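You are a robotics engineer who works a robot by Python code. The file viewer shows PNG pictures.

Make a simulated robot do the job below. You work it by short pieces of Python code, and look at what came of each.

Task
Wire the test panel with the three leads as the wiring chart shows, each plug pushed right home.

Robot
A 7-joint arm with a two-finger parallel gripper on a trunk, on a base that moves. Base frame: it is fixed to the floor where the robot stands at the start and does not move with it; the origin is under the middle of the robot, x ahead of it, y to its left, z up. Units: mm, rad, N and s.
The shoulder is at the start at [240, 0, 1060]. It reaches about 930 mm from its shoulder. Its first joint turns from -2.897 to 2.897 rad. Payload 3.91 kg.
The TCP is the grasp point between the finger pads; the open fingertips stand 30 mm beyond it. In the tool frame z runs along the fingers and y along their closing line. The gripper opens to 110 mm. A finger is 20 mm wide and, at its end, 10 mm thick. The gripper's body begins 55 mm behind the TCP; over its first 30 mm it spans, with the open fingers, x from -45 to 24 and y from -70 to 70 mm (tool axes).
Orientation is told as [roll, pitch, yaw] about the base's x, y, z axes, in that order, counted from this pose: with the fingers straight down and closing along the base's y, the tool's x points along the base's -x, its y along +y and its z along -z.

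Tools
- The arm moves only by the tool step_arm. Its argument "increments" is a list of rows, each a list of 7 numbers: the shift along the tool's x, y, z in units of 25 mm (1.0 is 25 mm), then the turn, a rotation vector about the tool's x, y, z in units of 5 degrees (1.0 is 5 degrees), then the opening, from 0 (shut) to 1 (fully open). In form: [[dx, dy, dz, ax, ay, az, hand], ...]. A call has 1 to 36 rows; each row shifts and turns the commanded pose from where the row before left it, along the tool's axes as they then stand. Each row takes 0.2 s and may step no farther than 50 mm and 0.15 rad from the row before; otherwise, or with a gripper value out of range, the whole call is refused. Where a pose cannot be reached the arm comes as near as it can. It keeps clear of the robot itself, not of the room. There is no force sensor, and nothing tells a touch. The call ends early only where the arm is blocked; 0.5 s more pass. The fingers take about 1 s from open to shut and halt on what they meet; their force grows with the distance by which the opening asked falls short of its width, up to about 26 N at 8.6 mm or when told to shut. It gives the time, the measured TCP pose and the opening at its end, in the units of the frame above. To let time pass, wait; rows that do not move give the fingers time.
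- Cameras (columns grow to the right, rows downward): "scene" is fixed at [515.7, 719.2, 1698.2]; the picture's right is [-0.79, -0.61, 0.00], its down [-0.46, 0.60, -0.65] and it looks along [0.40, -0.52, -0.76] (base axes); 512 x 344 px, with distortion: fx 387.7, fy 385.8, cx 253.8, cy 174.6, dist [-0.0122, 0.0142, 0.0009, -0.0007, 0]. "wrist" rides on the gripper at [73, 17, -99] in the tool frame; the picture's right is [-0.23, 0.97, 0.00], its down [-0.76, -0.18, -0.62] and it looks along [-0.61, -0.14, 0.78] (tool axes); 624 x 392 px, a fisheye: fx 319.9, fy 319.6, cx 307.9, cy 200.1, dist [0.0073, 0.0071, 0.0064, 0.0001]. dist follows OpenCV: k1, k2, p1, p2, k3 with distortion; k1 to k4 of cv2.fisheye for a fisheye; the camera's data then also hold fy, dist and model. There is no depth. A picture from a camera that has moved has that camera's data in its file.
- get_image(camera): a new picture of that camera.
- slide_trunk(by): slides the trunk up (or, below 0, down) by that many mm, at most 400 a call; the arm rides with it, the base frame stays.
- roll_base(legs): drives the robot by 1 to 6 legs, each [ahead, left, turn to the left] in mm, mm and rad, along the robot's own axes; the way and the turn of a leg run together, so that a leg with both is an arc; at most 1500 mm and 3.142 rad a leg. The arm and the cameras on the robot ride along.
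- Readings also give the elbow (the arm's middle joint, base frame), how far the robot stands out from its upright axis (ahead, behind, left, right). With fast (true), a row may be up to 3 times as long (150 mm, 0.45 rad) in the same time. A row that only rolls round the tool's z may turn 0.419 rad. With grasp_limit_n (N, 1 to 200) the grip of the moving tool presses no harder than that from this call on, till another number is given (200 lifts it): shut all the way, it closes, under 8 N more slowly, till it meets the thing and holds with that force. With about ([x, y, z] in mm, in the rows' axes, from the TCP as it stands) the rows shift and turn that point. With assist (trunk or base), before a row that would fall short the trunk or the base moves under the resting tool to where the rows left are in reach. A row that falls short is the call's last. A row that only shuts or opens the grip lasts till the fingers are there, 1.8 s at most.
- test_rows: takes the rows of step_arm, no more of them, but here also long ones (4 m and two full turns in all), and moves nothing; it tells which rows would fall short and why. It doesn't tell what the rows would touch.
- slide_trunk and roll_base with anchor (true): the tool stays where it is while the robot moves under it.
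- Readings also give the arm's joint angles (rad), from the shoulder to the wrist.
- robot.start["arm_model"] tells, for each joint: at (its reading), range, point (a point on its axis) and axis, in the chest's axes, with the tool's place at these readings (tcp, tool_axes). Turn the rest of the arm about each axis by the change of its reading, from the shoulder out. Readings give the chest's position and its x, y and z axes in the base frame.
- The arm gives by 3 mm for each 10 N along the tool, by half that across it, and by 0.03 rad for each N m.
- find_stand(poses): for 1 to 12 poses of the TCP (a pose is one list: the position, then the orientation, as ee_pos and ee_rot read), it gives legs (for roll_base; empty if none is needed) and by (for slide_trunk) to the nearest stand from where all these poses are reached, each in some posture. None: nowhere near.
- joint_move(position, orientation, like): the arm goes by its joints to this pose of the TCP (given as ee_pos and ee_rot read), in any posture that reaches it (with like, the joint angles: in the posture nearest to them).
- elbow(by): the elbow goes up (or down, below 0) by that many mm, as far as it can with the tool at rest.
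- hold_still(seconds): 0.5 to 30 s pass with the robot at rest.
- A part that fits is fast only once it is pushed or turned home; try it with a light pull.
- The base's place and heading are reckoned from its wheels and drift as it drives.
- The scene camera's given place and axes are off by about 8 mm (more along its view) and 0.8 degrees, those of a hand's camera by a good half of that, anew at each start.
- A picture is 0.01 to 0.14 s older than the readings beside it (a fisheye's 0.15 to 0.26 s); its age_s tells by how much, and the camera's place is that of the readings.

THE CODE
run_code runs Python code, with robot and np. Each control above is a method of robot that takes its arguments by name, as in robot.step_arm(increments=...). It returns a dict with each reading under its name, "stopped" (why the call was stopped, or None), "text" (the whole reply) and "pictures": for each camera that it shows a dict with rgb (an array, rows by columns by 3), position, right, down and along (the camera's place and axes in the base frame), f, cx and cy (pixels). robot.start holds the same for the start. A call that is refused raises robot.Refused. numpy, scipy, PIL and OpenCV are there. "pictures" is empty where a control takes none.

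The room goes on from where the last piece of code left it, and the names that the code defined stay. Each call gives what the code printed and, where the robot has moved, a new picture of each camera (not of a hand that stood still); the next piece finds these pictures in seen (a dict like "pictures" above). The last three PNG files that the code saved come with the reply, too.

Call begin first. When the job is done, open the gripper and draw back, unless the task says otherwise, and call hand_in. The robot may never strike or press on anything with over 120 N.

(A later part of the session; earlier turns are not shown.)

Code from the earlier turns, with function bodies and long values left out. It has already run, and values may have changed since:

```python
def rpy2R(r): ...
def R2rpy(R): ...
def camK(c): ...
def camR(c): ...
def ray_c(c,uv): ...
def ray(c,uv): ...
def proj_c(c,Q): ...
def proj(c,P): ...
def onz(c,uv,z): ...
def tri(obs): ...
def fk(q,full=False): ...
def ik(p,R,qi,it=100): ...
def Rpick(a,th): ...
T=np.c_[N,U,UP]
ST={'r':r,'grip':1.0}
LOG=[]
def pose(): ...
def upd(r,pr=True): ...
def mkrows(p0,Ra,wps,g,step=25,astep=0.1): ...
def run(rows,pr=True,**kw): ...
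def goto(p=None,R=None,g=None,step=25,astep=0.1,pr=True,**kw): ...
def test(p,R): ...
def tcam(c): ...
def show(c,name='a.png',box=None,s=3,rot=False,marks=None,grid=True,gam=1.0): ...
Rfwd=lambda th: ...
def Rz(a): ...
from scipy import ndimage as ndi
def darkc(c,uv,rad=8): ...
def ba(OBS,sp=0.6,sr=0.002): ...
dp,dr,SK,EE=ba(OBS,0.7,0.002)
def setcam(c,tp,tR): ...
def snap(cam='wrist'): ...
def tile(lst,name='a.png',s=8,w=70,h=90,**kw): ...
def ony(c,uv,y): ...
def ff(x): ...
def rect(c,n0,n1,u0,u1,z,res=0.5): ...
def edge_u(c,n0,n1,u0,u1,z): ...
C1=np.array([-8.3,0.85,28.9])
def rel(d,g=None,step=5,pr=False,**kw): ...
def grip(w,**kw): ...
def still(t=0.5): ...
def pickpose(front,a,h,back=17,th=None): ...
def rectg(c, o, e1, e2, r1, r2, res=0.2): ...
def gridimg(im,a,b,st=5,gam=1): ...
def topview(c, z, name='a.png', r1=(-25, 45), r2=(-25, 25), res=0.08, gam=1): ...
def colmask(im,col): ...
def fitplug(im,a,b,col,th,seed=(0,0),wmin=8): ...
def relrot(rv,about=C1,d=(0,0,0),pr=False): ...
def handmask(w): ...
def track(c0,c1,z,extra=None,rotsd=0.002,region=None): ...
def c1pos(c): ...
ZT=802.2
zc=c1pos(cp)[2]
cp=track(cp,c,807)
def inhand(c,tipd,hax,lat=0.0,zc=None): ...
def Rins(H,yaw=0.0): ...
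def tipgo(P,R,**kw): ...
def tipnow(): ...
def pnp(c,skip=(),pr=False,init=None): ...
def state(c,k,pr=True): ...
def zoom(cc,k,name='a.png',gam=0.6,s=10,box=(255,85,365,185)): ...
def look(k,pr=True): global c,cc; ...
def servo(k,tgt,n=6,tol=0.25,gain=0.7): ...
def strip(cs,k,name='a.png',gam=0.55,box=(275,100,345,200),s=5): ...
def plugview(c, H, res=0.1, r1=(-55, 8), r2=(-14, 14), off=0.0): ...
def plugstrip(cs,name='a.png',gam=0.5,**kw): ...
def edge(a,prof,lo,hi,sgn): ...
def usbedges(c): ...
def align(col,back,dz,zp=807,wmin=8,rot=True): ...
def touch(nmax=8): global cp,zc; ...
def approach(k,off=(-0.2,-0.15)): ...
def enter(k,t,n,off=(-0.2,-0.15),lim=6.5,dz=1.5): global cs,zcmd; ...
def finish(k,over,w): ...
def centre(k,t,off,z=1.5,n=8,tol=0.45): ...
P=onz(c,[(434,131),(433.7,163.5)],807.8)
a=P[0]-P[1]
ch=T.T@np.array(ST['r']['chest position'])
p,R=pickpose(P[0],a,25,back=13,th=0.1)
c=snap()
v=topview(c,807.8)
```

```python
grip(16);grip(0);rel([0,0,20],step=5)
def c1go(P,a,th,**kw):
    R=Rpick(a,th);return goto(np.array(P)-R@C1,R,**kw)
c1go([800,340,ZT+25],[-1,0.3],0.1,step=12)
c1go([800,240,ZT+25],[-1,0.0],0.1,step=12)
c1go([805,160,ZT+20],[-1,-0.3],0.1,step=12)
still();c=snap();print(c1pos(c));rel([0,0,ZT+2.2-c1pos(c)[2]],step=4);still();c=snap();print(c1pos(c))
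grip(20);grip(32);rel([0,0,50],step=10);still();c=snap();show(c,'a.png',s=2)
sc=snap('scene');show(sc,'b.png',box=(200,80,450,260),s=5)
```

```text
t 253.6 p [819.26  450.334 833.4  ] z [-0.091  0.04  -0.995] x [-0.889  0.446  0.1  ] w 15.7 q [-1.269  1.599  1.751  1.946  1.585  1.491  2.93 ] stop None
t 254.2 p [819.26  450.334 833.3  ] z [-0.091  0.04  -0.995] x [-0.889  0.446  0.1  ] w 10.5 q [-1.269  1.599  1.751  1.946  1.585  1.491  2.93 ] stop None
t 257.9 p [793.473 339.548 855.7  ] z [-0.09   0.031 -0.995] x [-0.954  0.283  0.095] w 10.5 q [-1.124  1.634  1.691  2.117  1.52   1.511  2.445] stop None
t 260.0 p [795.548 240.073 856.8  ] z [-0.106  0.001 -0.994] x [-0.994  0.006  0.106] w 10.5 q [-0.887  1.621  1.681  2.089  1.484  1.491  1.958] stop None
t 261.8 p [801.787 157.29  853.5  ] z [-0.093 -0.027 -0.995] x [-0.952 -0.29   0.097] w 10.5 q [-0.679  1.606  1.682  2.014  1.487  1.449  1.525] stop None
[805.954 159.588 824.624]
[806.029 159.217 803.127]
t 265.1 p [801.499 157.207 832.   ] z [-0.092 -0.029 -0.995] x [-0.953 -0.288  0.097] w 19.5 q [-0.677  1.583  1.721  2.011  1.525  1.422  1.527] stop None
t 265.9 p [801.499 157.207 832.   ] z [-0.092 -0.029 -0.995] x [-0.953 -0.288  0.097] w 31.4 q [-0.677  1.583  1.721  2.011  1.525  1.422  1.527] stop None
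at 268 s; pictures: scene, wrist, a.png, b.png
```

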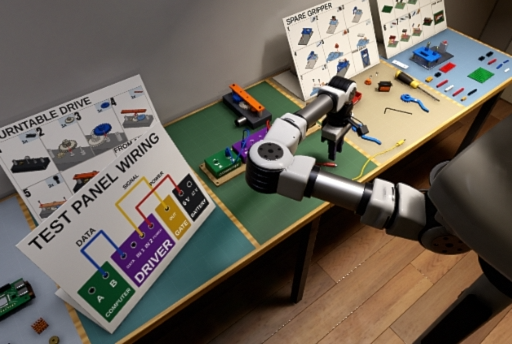

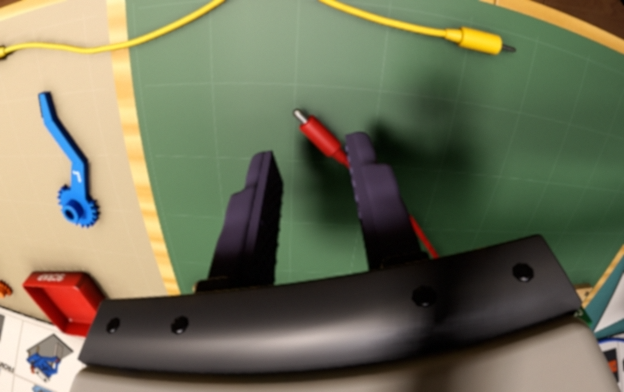

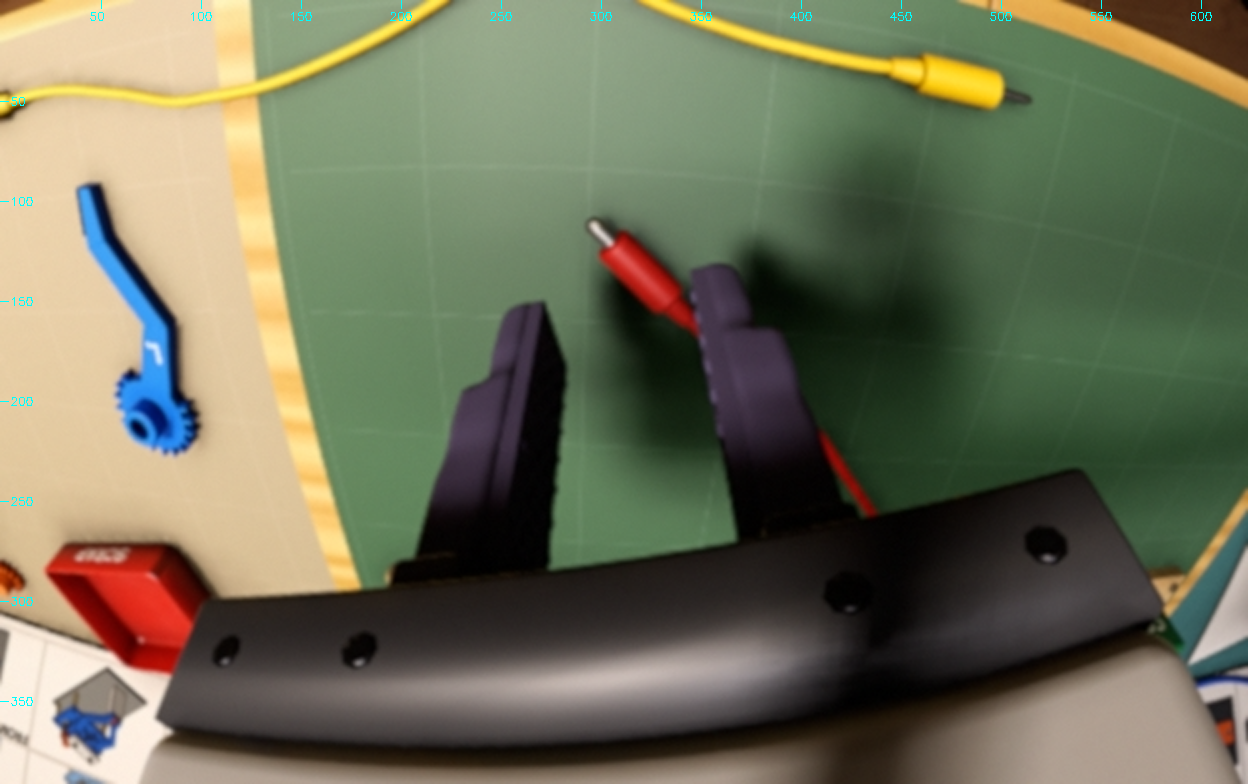

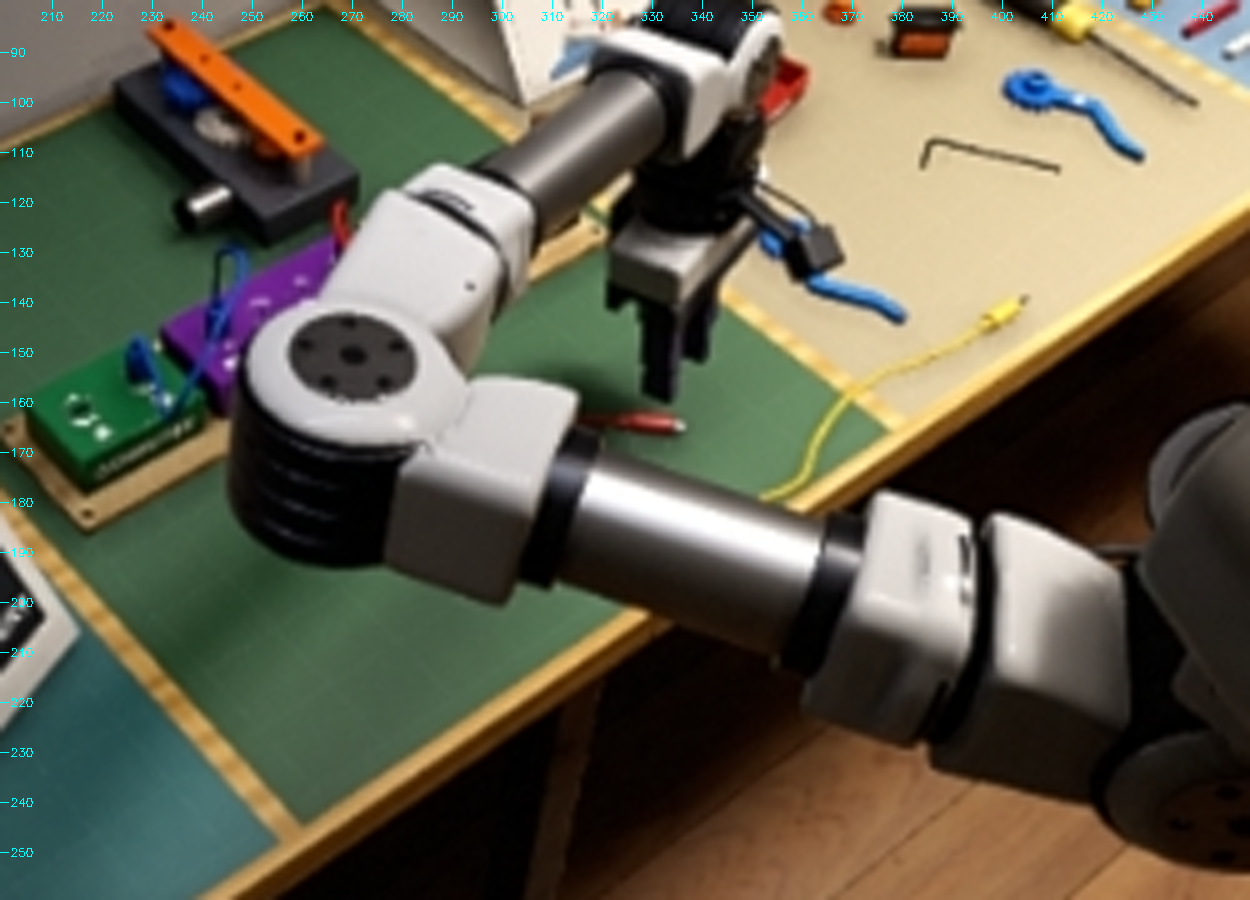

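```python
P=onz(c,[(306,122.5),(335,150.5)],807.8);a=P[0]-P[1];print(P,np.degrees(np.arctan2(a[1],a[0])))
p,R=pickpose(P[0],a,25,th=0.88)
test(p,R)
goto(p+[0,0,35],R,step=15);goto(p,R,step=10)
align('r',19.3,lambda h:11-h,zp=807.8)
still();c=snap();v=topview(c,807.8);print(v[6],fitplug(*v[:3],'r',0.35),ST['r']['joint angles'])
```

```text
[[794.446 152.805 807.8  ]
 [811.228 171.479 807.8  ]] -131.9469429443166
every row is in reach
t 270.7 p [817.983 176.285 885.   ] z [-0.514 -0.573 -0.639] x [-0.428 -0.474  0.769] w 31.4 q [-0.845  1.346  1.56   1.7    0.918  1.504  1.468] stop None
t 272.5 p [817.35  177.768 853.7  ] z [-0.514 -0.573 -0.639] x [-0.428 -0.474  0.769] w 31.4 q [-0.846  1.299  1.613  1.674  0.969  1.484  1.518] stop None
h 27.2 {'front': array([19.235, -1.005]), 'cen': array([ 3.747, -1.058]), 'ang': np.float64(0.19586974173886224), 'L': np.float64(32.39434097233209), 'W': np.float64(11.761599999999497)}
11.150122670757924 {'front': array([20.679, -0.383]), 'cen': array([ 4.961, -0.392]), 'ang': np.float64(0.03085699178149169), 'L': np.float64(32.799262807033685), 'W': np.float64(11.683999999999502)} [-0.843, 1.278, 1.632, 1.655, 0.988, 1.477, 1.541]
at 275 s; pictures: scene, wrist, a.png
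```

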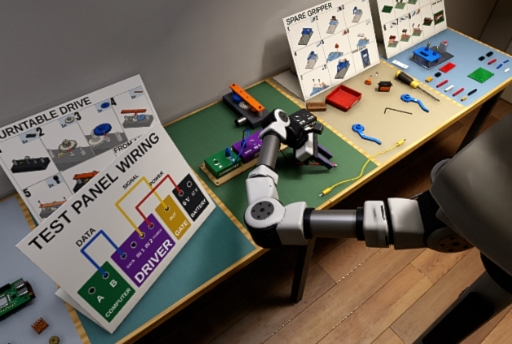

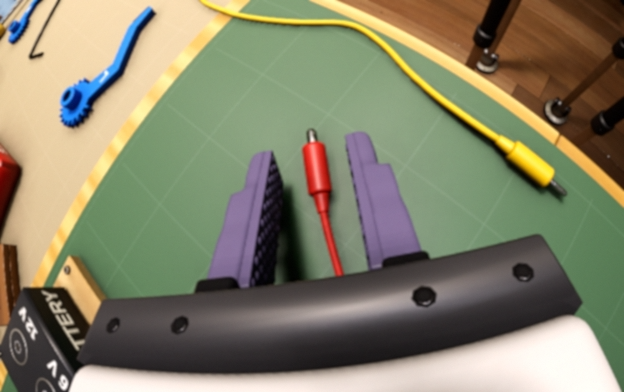

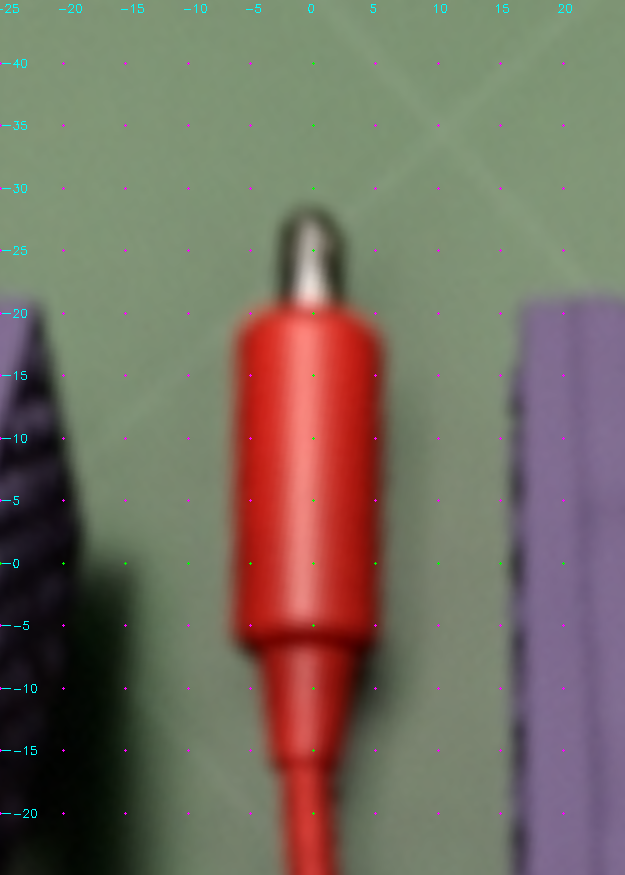

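```python
align('r',19.3,lambda h:4-h,zp=807.8)
touch()
v=topview(cp,zc+5.8,None);fp=fitplug(*v[:3],'r',0.35);print(fp)
if abs(fp['front'][0]-19.3)<2 and abs(fp['front'][1])<2:
    grip(17);grip(0);still();c=snap();cg=track(cp,c,807);print(c['id'],c1pos(cg)-[0,0,zc],c['w'])
    v=topview(cg,zc+5.8,'a.png');fp=fitplug(*v[:3],'r',0.35,wmin=6);print(fp)
    rel([0,0,10],step=3);rel([0,0,50],step=10);still();c=snap();print(c['id'],c['w'])
    H=inhand(cg,fp['front'][0]+6.5,5.8,0.0,zc);print(H);REF=cg
    plugstrip([cp,REF,c],'b.png',res=0.08,off=0,r1=(-55,10))
```

```text
h 11.1 {'front': array([20.679, -0.393]), 'cen': array([ 4.987, -0.403]), 'ang': np.float64(0.03901521744363155), 'L': np.float64(32.719175281377154), 'W': np.float64(11.708799999999501)}
 read 803.5 vis 803.00 lag -0.0 (55, 0.115)
 read 802.4 vis 801.99 lag 0.3 (54, 0.071)
 read 802.4 vis 801.48 lag 1.1 (58, 0.078)
 read 802.4 vis 801.45 lag 2.3 (49, 0.029)
 read 802.4 vis 801.44 lag 3.6 (52, 0.049)
eased 1.1009340821232172
{'front': array([18.837,  1.048]), 'cen': array([3.4  , 1.023]), 'ang': np.float64(0.0921956189752242), 'L': np.float64(32.23712621628533), 'W': np.float64(11.599999999999504)}
t 283.2 p [819.425 176.698 828.6  ] z [-0.516 -0.577 -0.633] x [-0.424 -0.47   0.774] w 16.7 q [-0.838  1.264  1.644  1.642  1.     1.471  1.552] stop None
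t 284.0 p [819.425 176.698 828.7  ] z [-0.516 -0.577 -0.633] x [-0.424 -0.47   0.774] w 10.7 q [-0.838  1.264  1.642  1.642  0.998  1.471  1.552] stop None
159 [806.247 163.518   1.276] 10.7
{'front': array([19.032, -0.451]), 'cen': array([ 3.304, -1.187]), 'ang': np.float64(2.6813825966281764), 'L': np.float64(34.111371548788945), 'W': np.float64(9.891199999999579)}
160 10.7
{'tip': array([11.4  ,  0.847, 45.76 ]), 'a': array([ 0.635, -0.   ,  0.773]), 'up': array([ 0.773, -0.001, -0.635])}
at 288 s; pictures: scene, wrist, a.png, b.png
```

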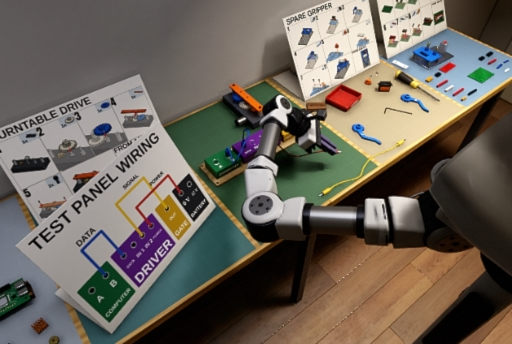

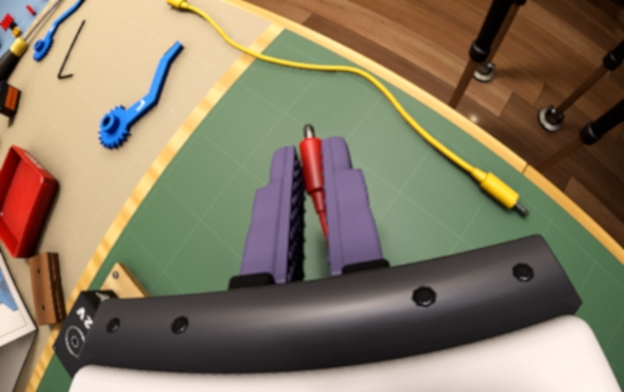

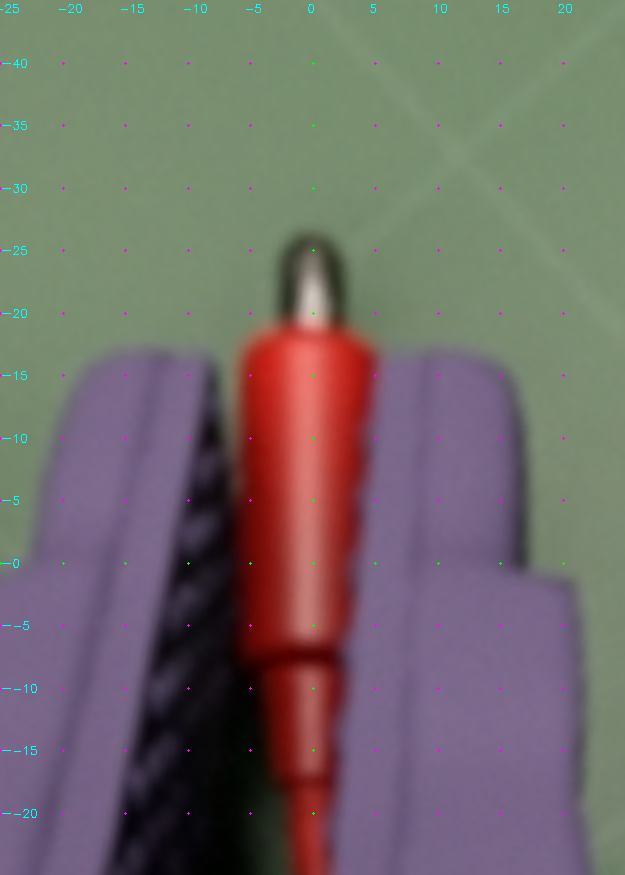

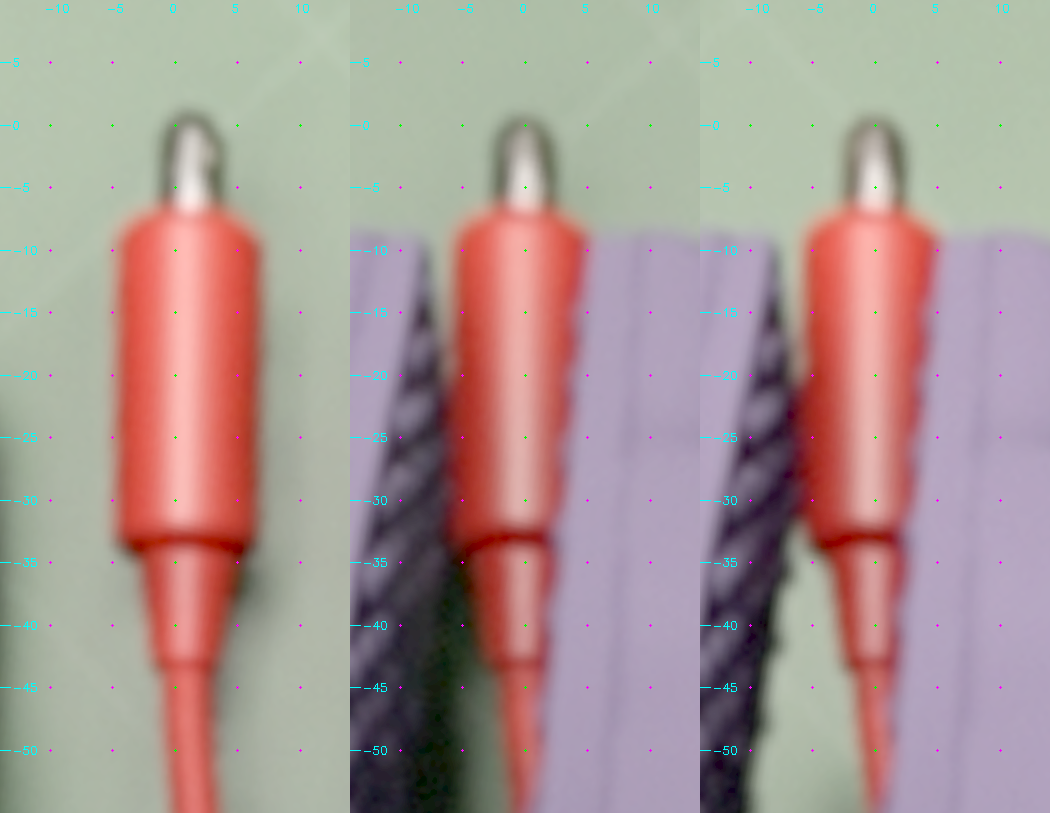

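```python
def rededges(c,lat=0,col='r'):
    im,a,b=plugview(c,H,off=0,res=0.05);f=im.astype(float);m=abs(b-lat)<1.0
    pr=f[:,m].mean(1);lum=pr.mean(1)
    def mn(lo,hi,p):
        s=ndi.gaussian_filter1d(p,6);s=np.where((a>lo)&(a<hi),s,1e9);return round(float(a[s.argmin()]),2)
    ch=pr[:,0]-pr[:,1] if col=='r' else pr[:,0]-pr[:,2]
    return mn(-2,3,lum),edge(a,ch,-12,-4,1),mn(-36,-30,lum),mn(-45,-41,lum)
for x,lat in [(LOG[109],0.4),(LOG[110],0),(LOG[111],0),(cp,1.2),(REF,0),(c,0)]: print(x['id'],rededges(x,lat))
print(H['tip'],[ (x['position'][2]-zc) for x in (cp,REF)])
```

```text
109 (0.85, -5.92, -32.65, -42.8)
110 (0.7, -5.9, -32.6, -42.95)
111 (0.65, -5.89, -32.65, -42.95)
158 (0.4, -6.6, -33.1, -43.25)
159 (-0.05, -6.53, -32.95, -43.15)
160 (-0.1, -6.56, -32.9, -43.15)
[11.4    0.847 45.76 ] [np.float64(146.30390860843397), np.float64(146.45772583371468)]
at 288 s; pictures: none, as the robot has not moved
```

```python
Ri=Rins(H)
tipgo([830,120,890],Rz(0.4)@Rfwd(0.0),step=12,astep=0.07)
tipgo([920,105,885],Ri,step=12,astep=0.07);still();c=snap();show(c,'a.png',s=2,rot=True)
sc=snap('scene');show(sc,'b.png',box=(200,60,450,240),s=5)
```

```text
t 290.9 p [841.068 124.749 937.7  ] z [-0.003 -0.    -1.   ] x [-0.923 -0.385  0.003] w 10.7 q [-0.565  1.752  1.585  1.892  1.401  1.501  1.426] stop None
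t 293.9 p [898.979 104.515 927.2  ] z [ 0.637  0.007 -0.771] x [-0.771 -0.012 -0.637] w 10.7 q [-0.513  1.861  1.778  2.096  2.133  1.307  1.382] stop None
at 294 s; pictures: scene, wrist, a.png, b.png
```

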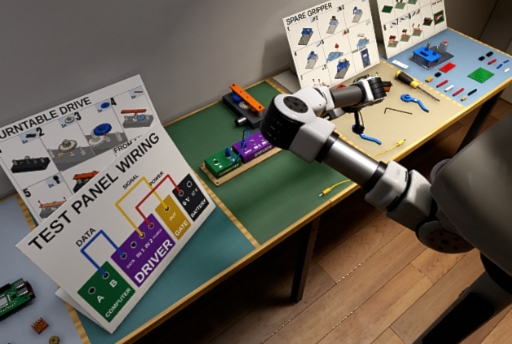

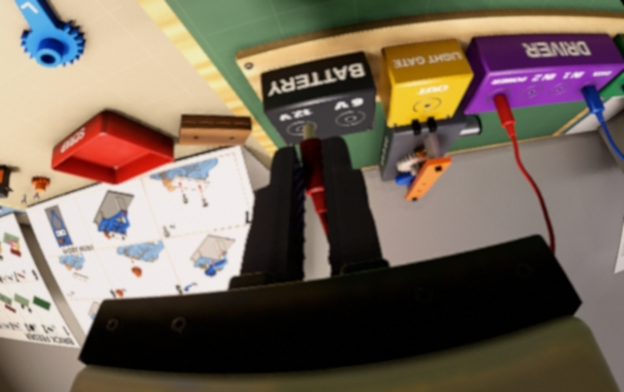

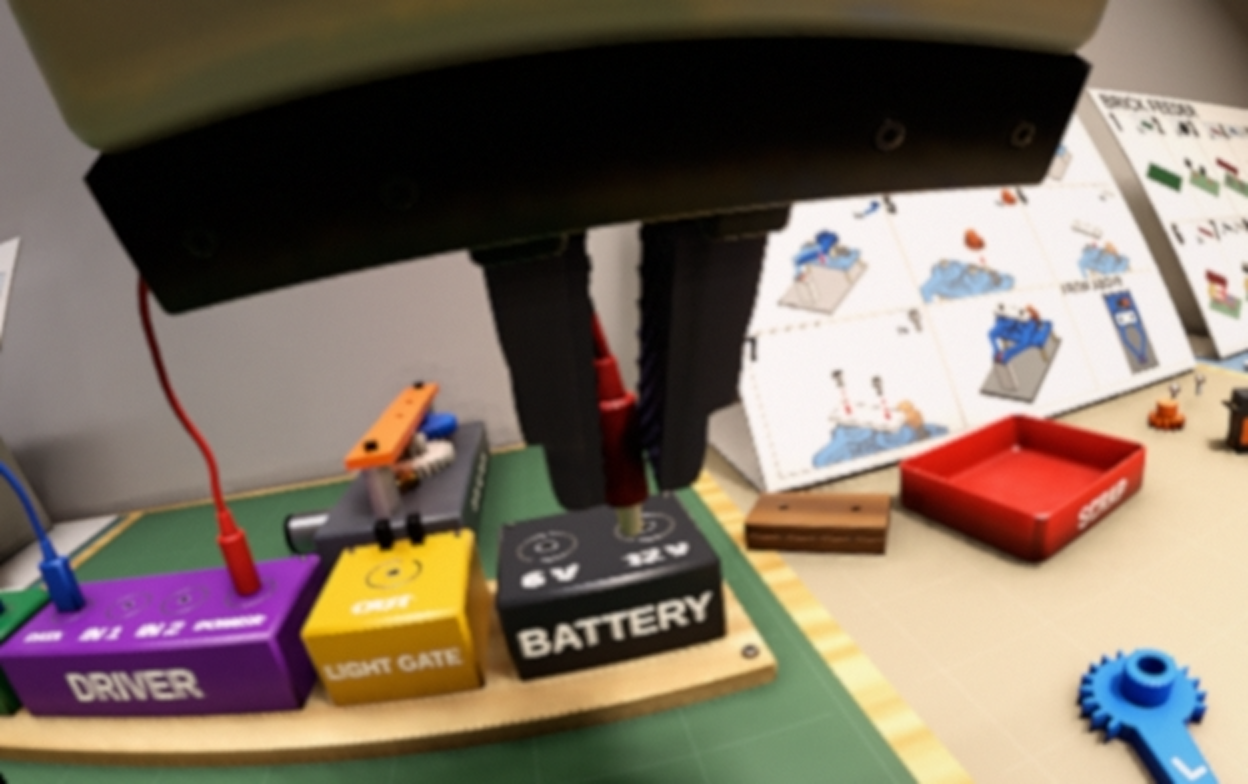

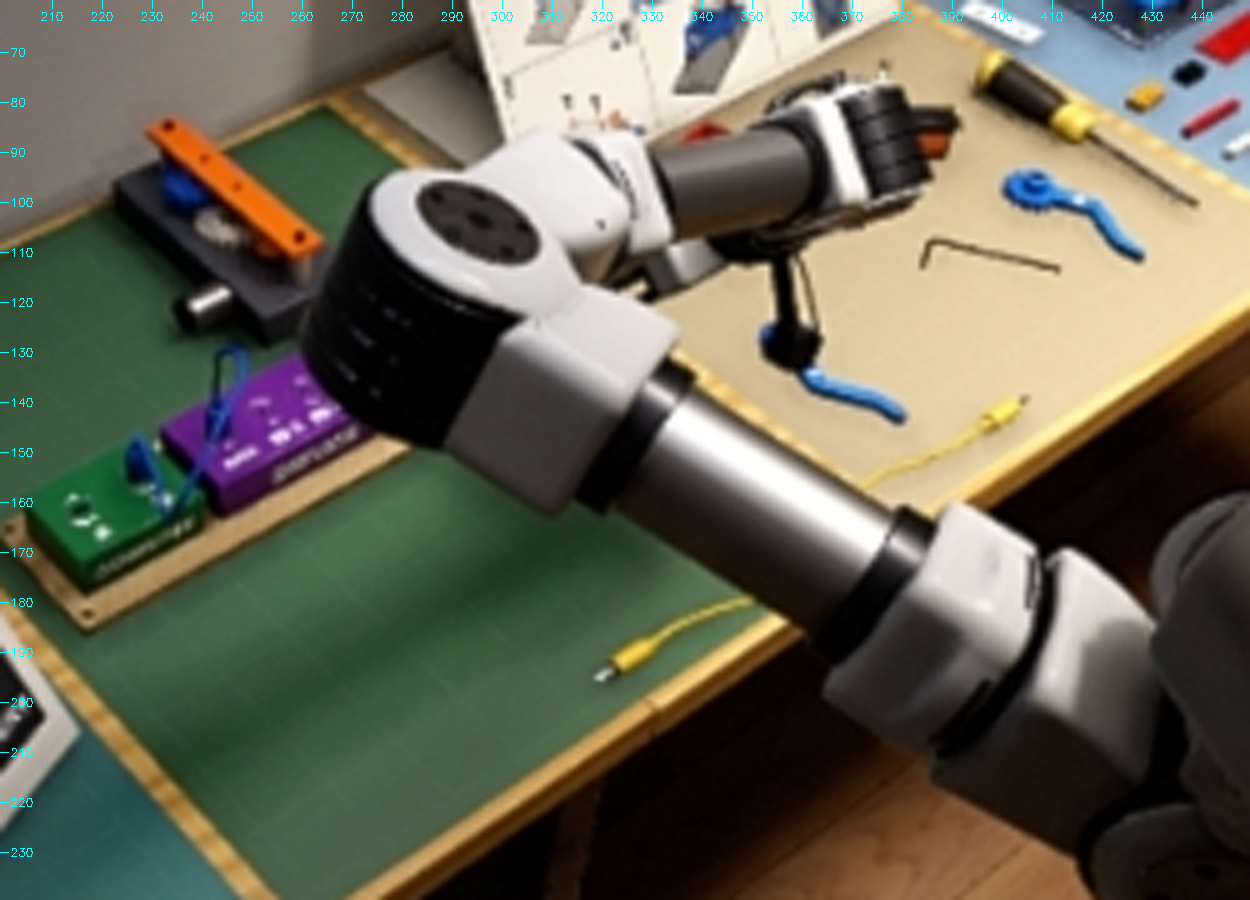

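```python
tipgo(SK['V6']+[0,0,25],Ri,step=10);still();c=snap();cc=pnp(c,pr=True);t,a,yaw=state(cc,'V6')
show(cc,'a.png',s=2,marks=proj(cc,np.array(list(SK.values()))))
rel(np.array([0,0,11])-t);still();c=snap();cc=pnp(c,pr=True);t,a,yaw=state(cc,'V6');state(pnp(c,skip=('V6',),pr=True),'V6')
plugstrip([REF,c],'b.png',res=0.08,off=0,r1=(-50,18))
```

```text
t 296.6 p [983.619 127.514 911.2  ] z [ 0.635  0.006 -0.773] x [-0.772 -0.008 -0.635] w 10.7 q [-0.511  1.813  1.834  1.857  2.133  1.154  1.574] stop None
{'IN1': [0.09, -0.04], 'IN2': [-0.06, 0.03], 'OUT': [-0.06, 0.04], 'V12': [-0.03, 0.01], 'V6': [0.08, -0.04]} [-0.371 -3.016 -0.966  1.302  0.082  3.406]
id 163 tip-socket [ 1.226 -3.732 23.953] axis [-0.001  0.001 -1.   ] yaw 0.0005
{'IN1': [0.0, -0.0], 'IN2': [0.0, 0.02], 'OUT': [0.05, 0.01], 'V12': [0.16, 0.08], 'V6': [-1.11, -0.12]} [-0.422 -3.156 -0.876  0.634  0.094  3.963]
id 164 tip-socket [-0.384  1.009 11.096] axis [ 0.     0.001 -1.   ] yaw 0.0007
{'IN1': [0.02, 0.01], 'IN2': [0.01, 0.01], 'OUT': [-0.04, -0.03], 'V12': [0.02, 0.02]} [-0.366 -3.085 -0.858  0.34   0.074  3.944]
id 164 tip-socket [-0.327  1.067 11.113] axis [ 0.     0.001 -1.   ] yaw 0.0007
at 299 s; pictures: scene, wrist, a.png, b.png
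```

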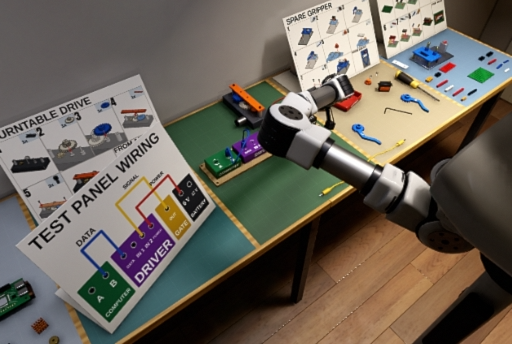

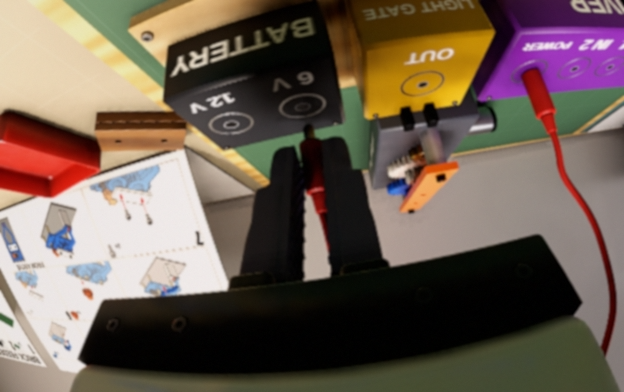

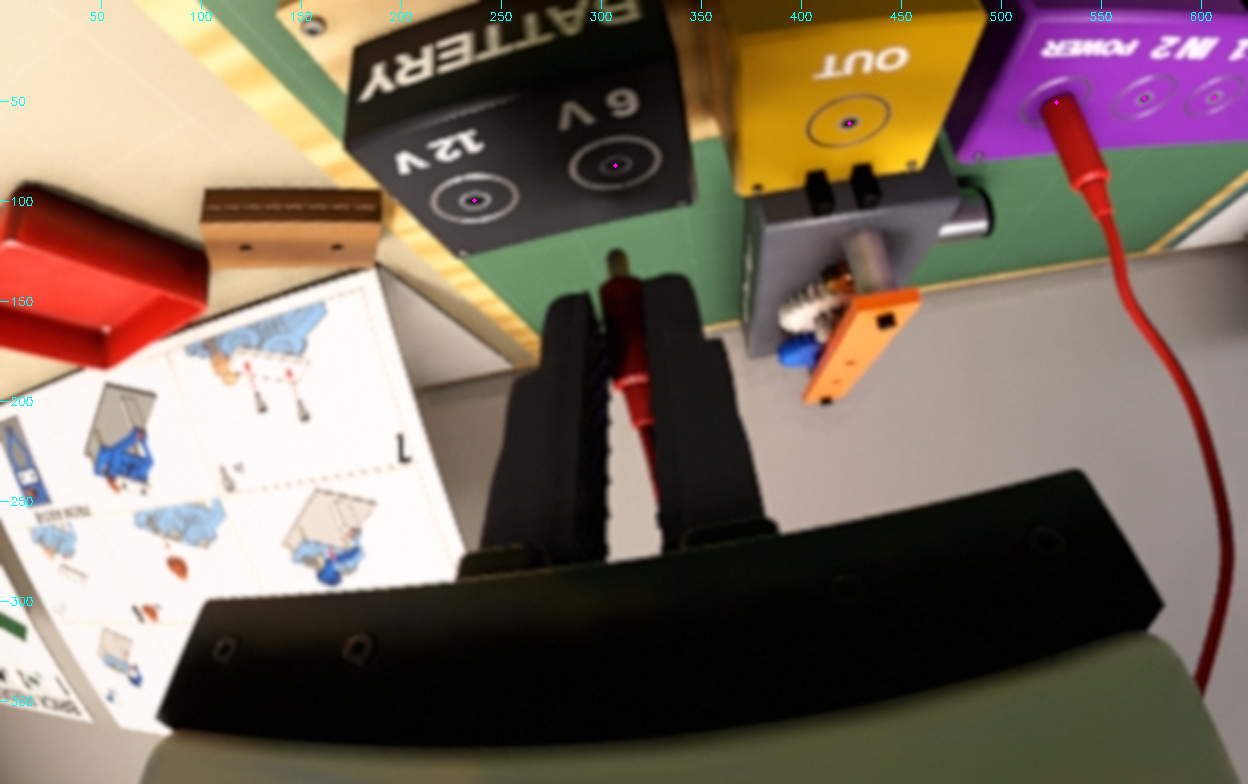

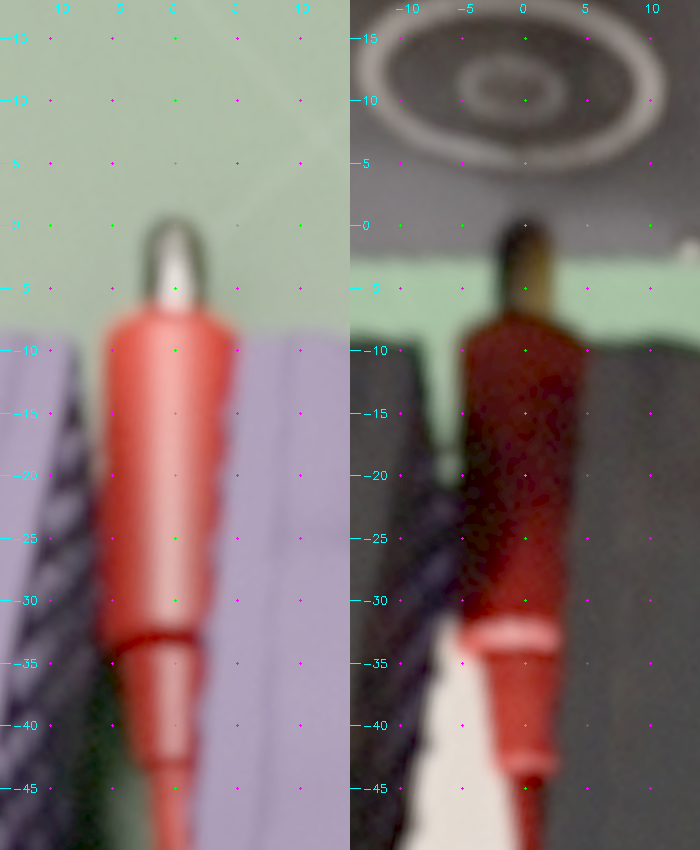

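```python
off=(-0.1,0.05)
t=look('V6')[0]
for z in (6,3.5,2):
    rel((np.array([off[0],off[1],z])-t)*[0.5,0.5,1]);t=look('V6')[0]
t,ok=centre('V6',t,off);zcmd=t[2];cs=[cc];print(cc['fit'])
if ok: t=enter('V6',t,3,off=off,lim=2.5)
plugstrip(cs[-4:],res=0.08,off=0,r1=(-45,12),r2=(-14,14))
```

```text
id 165 tip-socket [-0.254  1.038 11.21 ] axis [ 0.     0.001 -1.   ] yaw 0.001
id 166 tip-socket [-0.194 -0.247  6.229] axis [ 0.     0.001 -1.   ] yaw -0.0007
id 167 tip-socket [-0.105 -0.279  4.121] axis [ 0.     0.001 -1.   ] yaw 0.0002
id 168 tip-socket [-0.435 -0.018  1.319] axis [ 0.     0.001 -1.   ] yaw -0.0002
{'IN2': [0.03, -0.01], 'OUT': [-0.04, 0.01], 'V12': [0.01, -0.01]}
id 169 tip-socket [-0.377 -0.098  1.067] axis [ 0.003  0.001 -1.   ] yaw 0.001
   over 1.2 ['IN2', 'OUT', 'V12']
id 170 tip-socket [-0.311  0.014  0.844] axis [ 0.004 -0.001 -1.   ] yaw -0.0004
   over 2.5 ['IN2', 'OUT', 'V12']
at 304 s; pictures: scene, wrist, a.png
```

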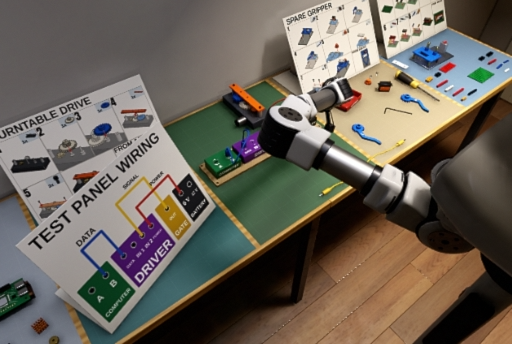

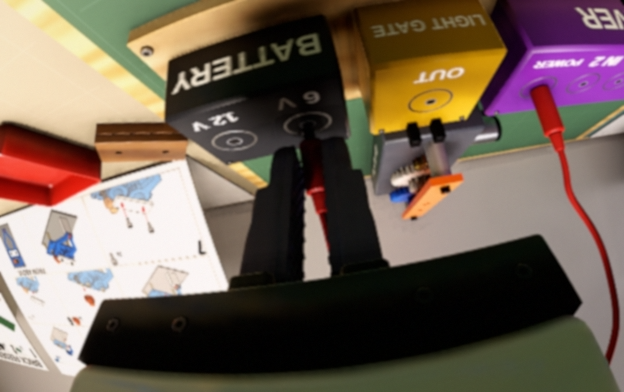

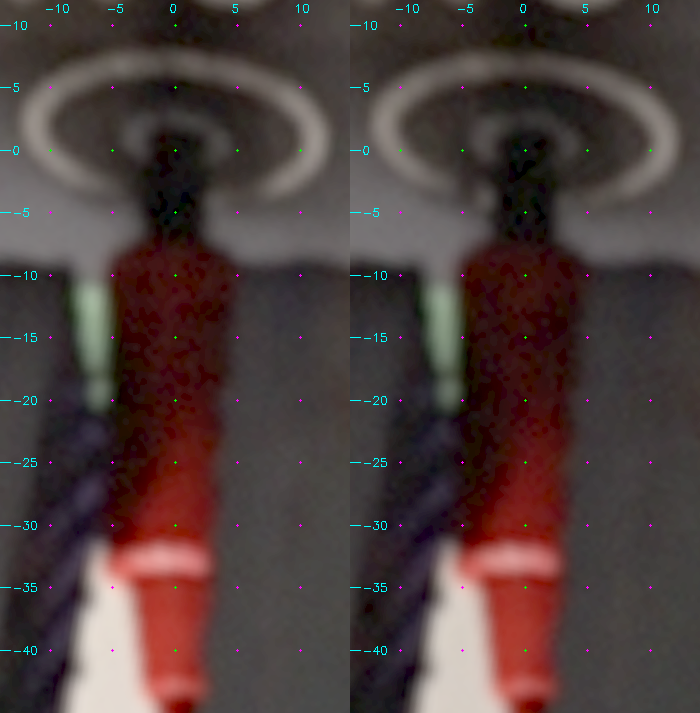

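```python
rel([0,0,4.2],step=2);t=look('V6')[0];c_a=cc
off=(-1.3,0.05)
t,ok=centre('V6',t,off,z=2.2,tol=0.4);zcmd=t[2];cs=[cc];print(cc['fit'])
if ok: t=enter('V6',t,3,off=off,lim=1.8)
plugstrip([LOG[167],c_a]+cs[-3:],res=0.1,off=0,r1=(-48,12),r2=(-14,14))
```

```text
id 171 tip-socket [-0.68   0.131  2.098] axis [ 0.001  0.001 -1.   ] yaw -0.0002
id 172 tip-socket [-0.671  0.107  2.023] axis [ 0.001  0.    -1.   ] yaw -0.0003
id 173 tip-socket [-0.626  0.15   2.024] axis [ 0.001  0.    -1.   ] yaw 0.0
id 174 tip-socket [-1.275 -0.644  2.989] axis [ 0.     0.001 -1.   ] yaw -0.001
id 175 tip-socket [-1.209 -0.65   2.939] axis [ 0.     0.001 -1.   ] yaw -0.0001
id 176 tip-socket [-1.257  0.77   2.846] axis [ 0.     0.001 -1.   ] yaw 0.0005
id 177 tip-socket [-2.009 -0.082  1.912] axis [-0.     0.001 -1.   ] yaw -0.0005
id 178 tip-socket [-1.989  0.048  1.907] axis [-0.     0.001 -1.   ] yaw -0.0003
id 179 tip-socket [-1.313  0.828  1.836] axis [ 0.001  0.001 -1.   ] yaw -0.0002
{'IN1': [-0.02, 0.01], 'IN2': [0.06, -0.01], 'OUT': [-0.05, -0.0], 'V12': [0.02, -0.0]}
at 312 s; pictures: scene, wrist, a.png
```

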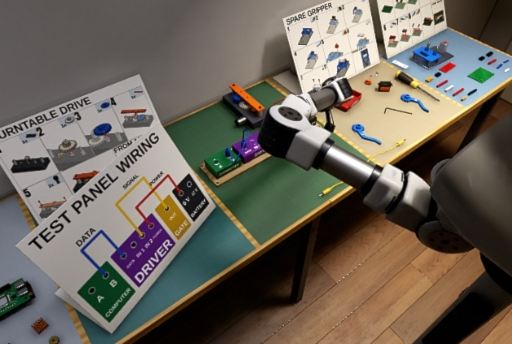

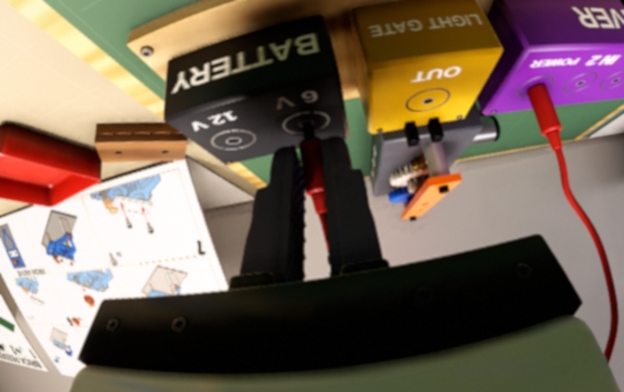

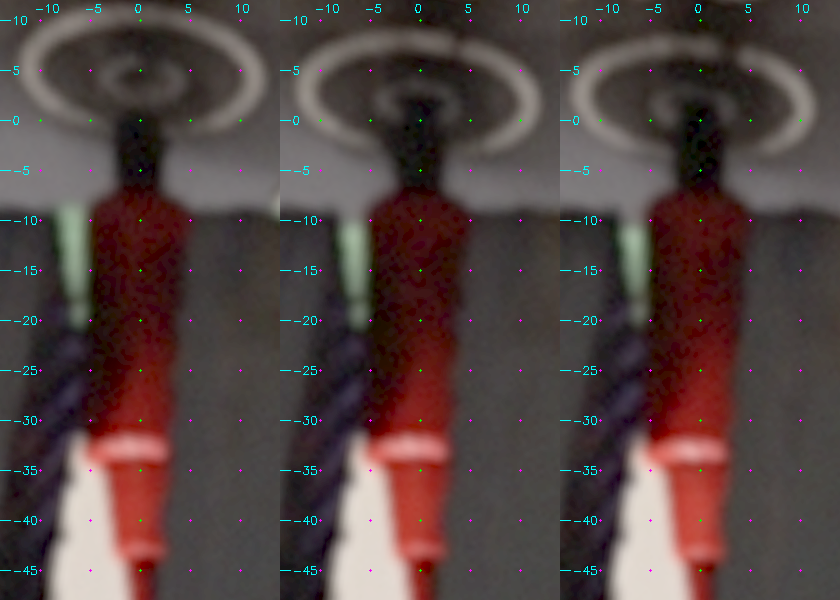

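```python
rel([0,-0.25,-0.6]);t=look('V6')[0];zcmd=t[2]
t=enter('V6',t,3,off=(-1.3,0.05),lim=1.8,dz=1.2)
plugstrip(cs[-3:],res=0.08,off=0,r1=(-48,12),r2=(-14,14))
```

```text
id 180 tip-socket [-1.357  0.341  0.956] axis [ 0.001  0.001 -1.   ] yaw 0.0005
id 181 tip-socket [-1.599  0.353  0.658] axis [ 0.002  0.    -1.   ] yaw -0.0009
   over 0.9 ['IN2', 'OUT', 'V12']
id 182 tip-socket [-1.485  0.333  0.291] axis [ 0.003  0.001 -1.   ] yaw 0.0001
   over 1.7 ['IN2', 'OUT', 'V12']
id 183 tip-socket [-1.254  0.31  -1.104] axis [ 0.001  0.003 -1.   ] yaw 0.0019
   over 1.5 ['IN2', 'OUT', 'V12']
at 316 s; pictures: scene, wrist, a.png
```

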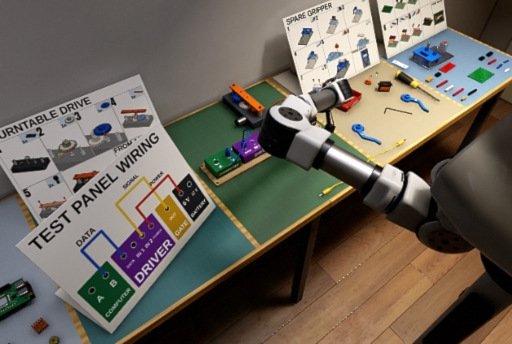

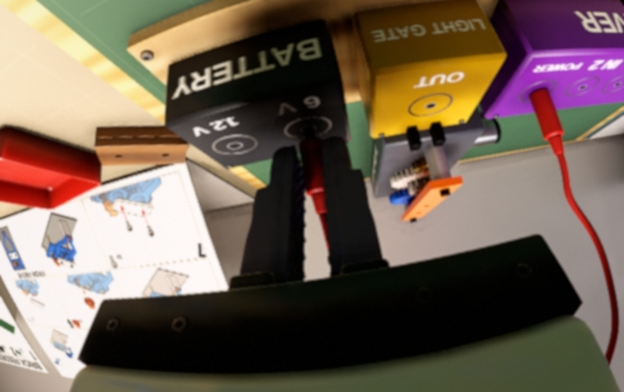

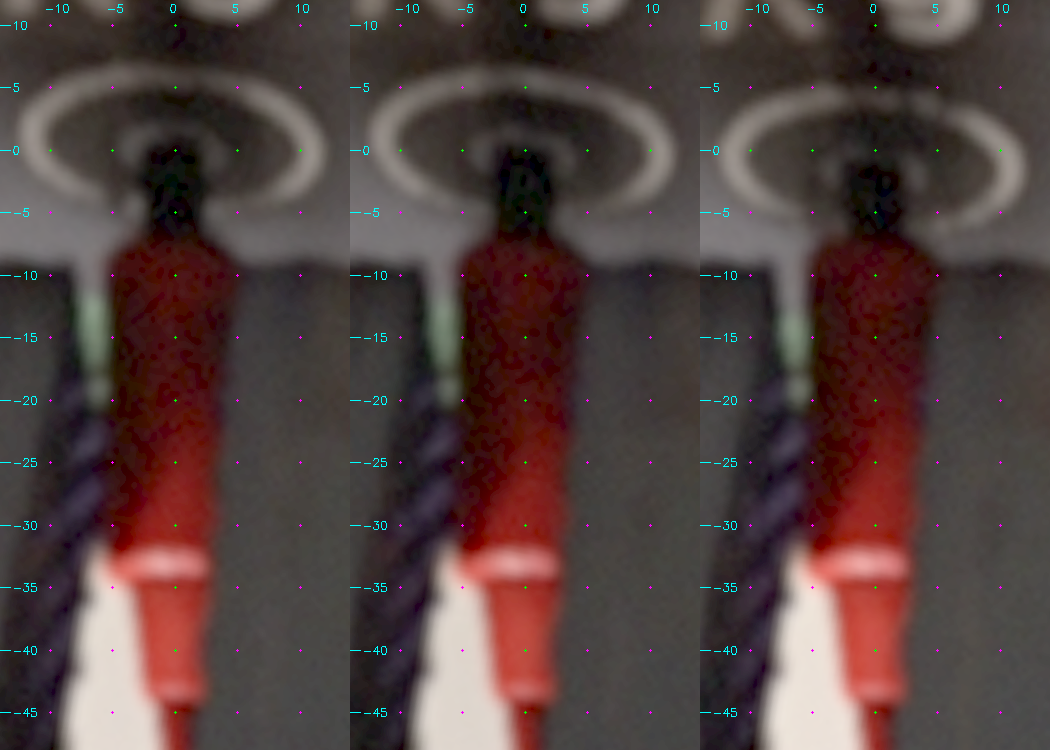

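```python
t=enter('V6',t,12,lim=7.0)
plugstrip(cs[-4:],res=0.08,off=0,r1=(-48,12),r2=(-14,14))
```

```text
id 184 tip-socket [-1.383  0.353 -1.936] axis [ 0.002  0.004 -1.   ] yaw 0.002
   over 2.2 ['IN2', 'OUT', 'V12']
id 185 tip-socket [-1.54   0.342 -2.065] axis [ 0.002  0.001 -1.   ] yaw -0.0006
   over 3.6 ['IN2', 'OUT', 'V12']
id 186 tip-socket [-1.509  0.253 -2.97 ] axis [ 0.006  0.002 -1.   ] yaw 0.0018
   over 4.2 ['IN2', 'OUT', 'V12']
id 187 tip-socket [-1.231  0.375 -3.482] axis [ 0.006  0.002 -1.   ] yaw 0.0018
   over 5.2 ['IN2', 'OUT', 'V12']
id 188 tip-socket [-1.523  0.25  -6.429] axis [ 0.004  0.001 -1.   ] yaw 0.0004
   over 3.7 ['IN2', 'OUT', 'V12']
id 189 tip-socket [-1.581  0.33  -7.86 ] axis [ 0.007  0.002 -1.   ] yaw 0.0011
   over 3.8 ['IN2', 'OUT', 'V12']
id 190 tip-socket [-1.606  0.308 -7.881] axis [ 0.011  0.003 -1.   ] yaw 0.0011
   over 5.3 ['IN2', 'OUT', 'V12']
id 191 tip-socket [-1.498  0.275 -7.917] axis [ 0.012  0.002 -1.   ] yaw 0.0004
   over 6.7 ['IN2', 'OUT', 'V12']
id 192 tip-socket [-1.528  0.234 -7.913] axis [ 0.014  0.001 -1.   ] yaw 0.0002
   over 8.2 ['IN2', 'OUT', 'V12']
at 324 s; pictures: scene, wrist, a.png
```

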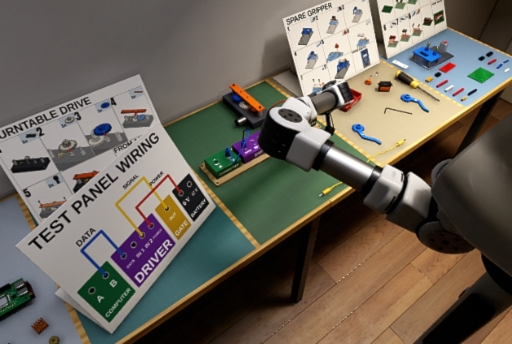

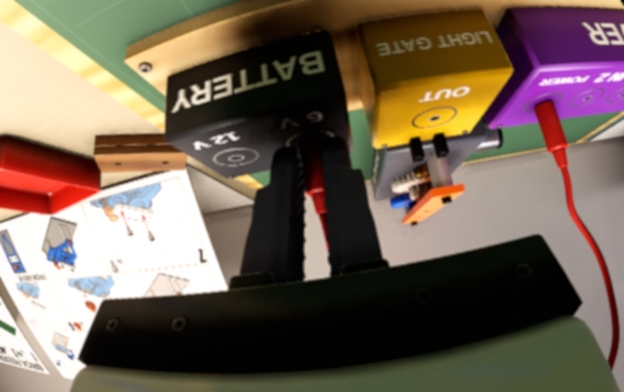

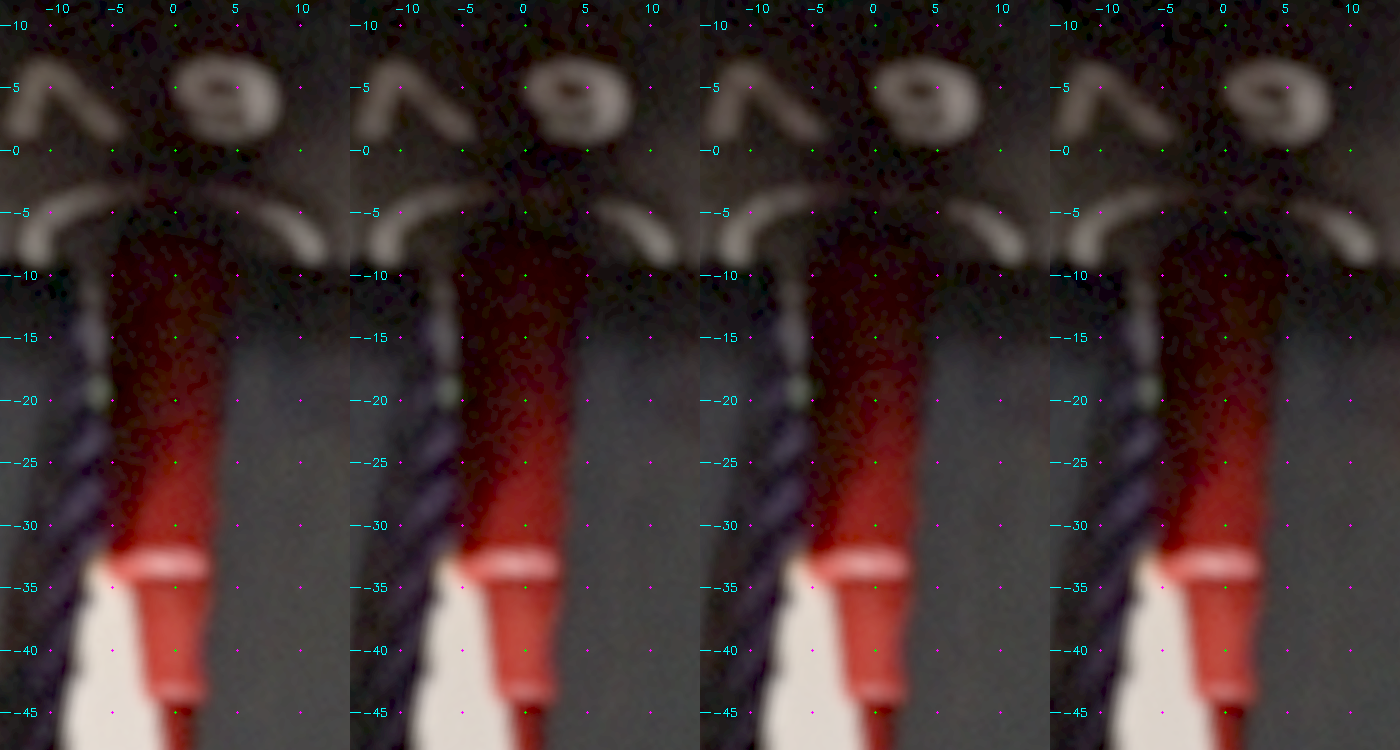

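```python
finish('V6',8.0,22)
rel([-30,0,8],step=8);rel([-50,0,20],step=10);still();c=snap();show(c,'b.png',s=2,rot=True)
```

```text
id 193 tip-socket [-1.688  0.307 -7.808] axis [-0. -0. -1.] yaw -0.0013
id 194 tip-socket [-1.597  0.362 -7.774] axis [-0.007  0.    -1.   ] yaw -0.0016
id 195 tip-socket [-1.416  0.303 -7.865] axis [ 0.008  0.001 -1.   ] yaw 0.0002
id 196 tip-socket [-1.545  0.362 -7.79 ] axis [-0.001  0.001 -1.   ] yaw -0.0018
t 330.7 p [983.343 129.203 878.2  ] z [ 0.636  0.004 -0.772] x [-0.772 -0.005 -0.636] w 22.3 q [-0.506  1.758  1.876  1.854  2.208  1.143  1.545] stop None
at 335 s; pictures: scene, wrist, a.png, b.png
```

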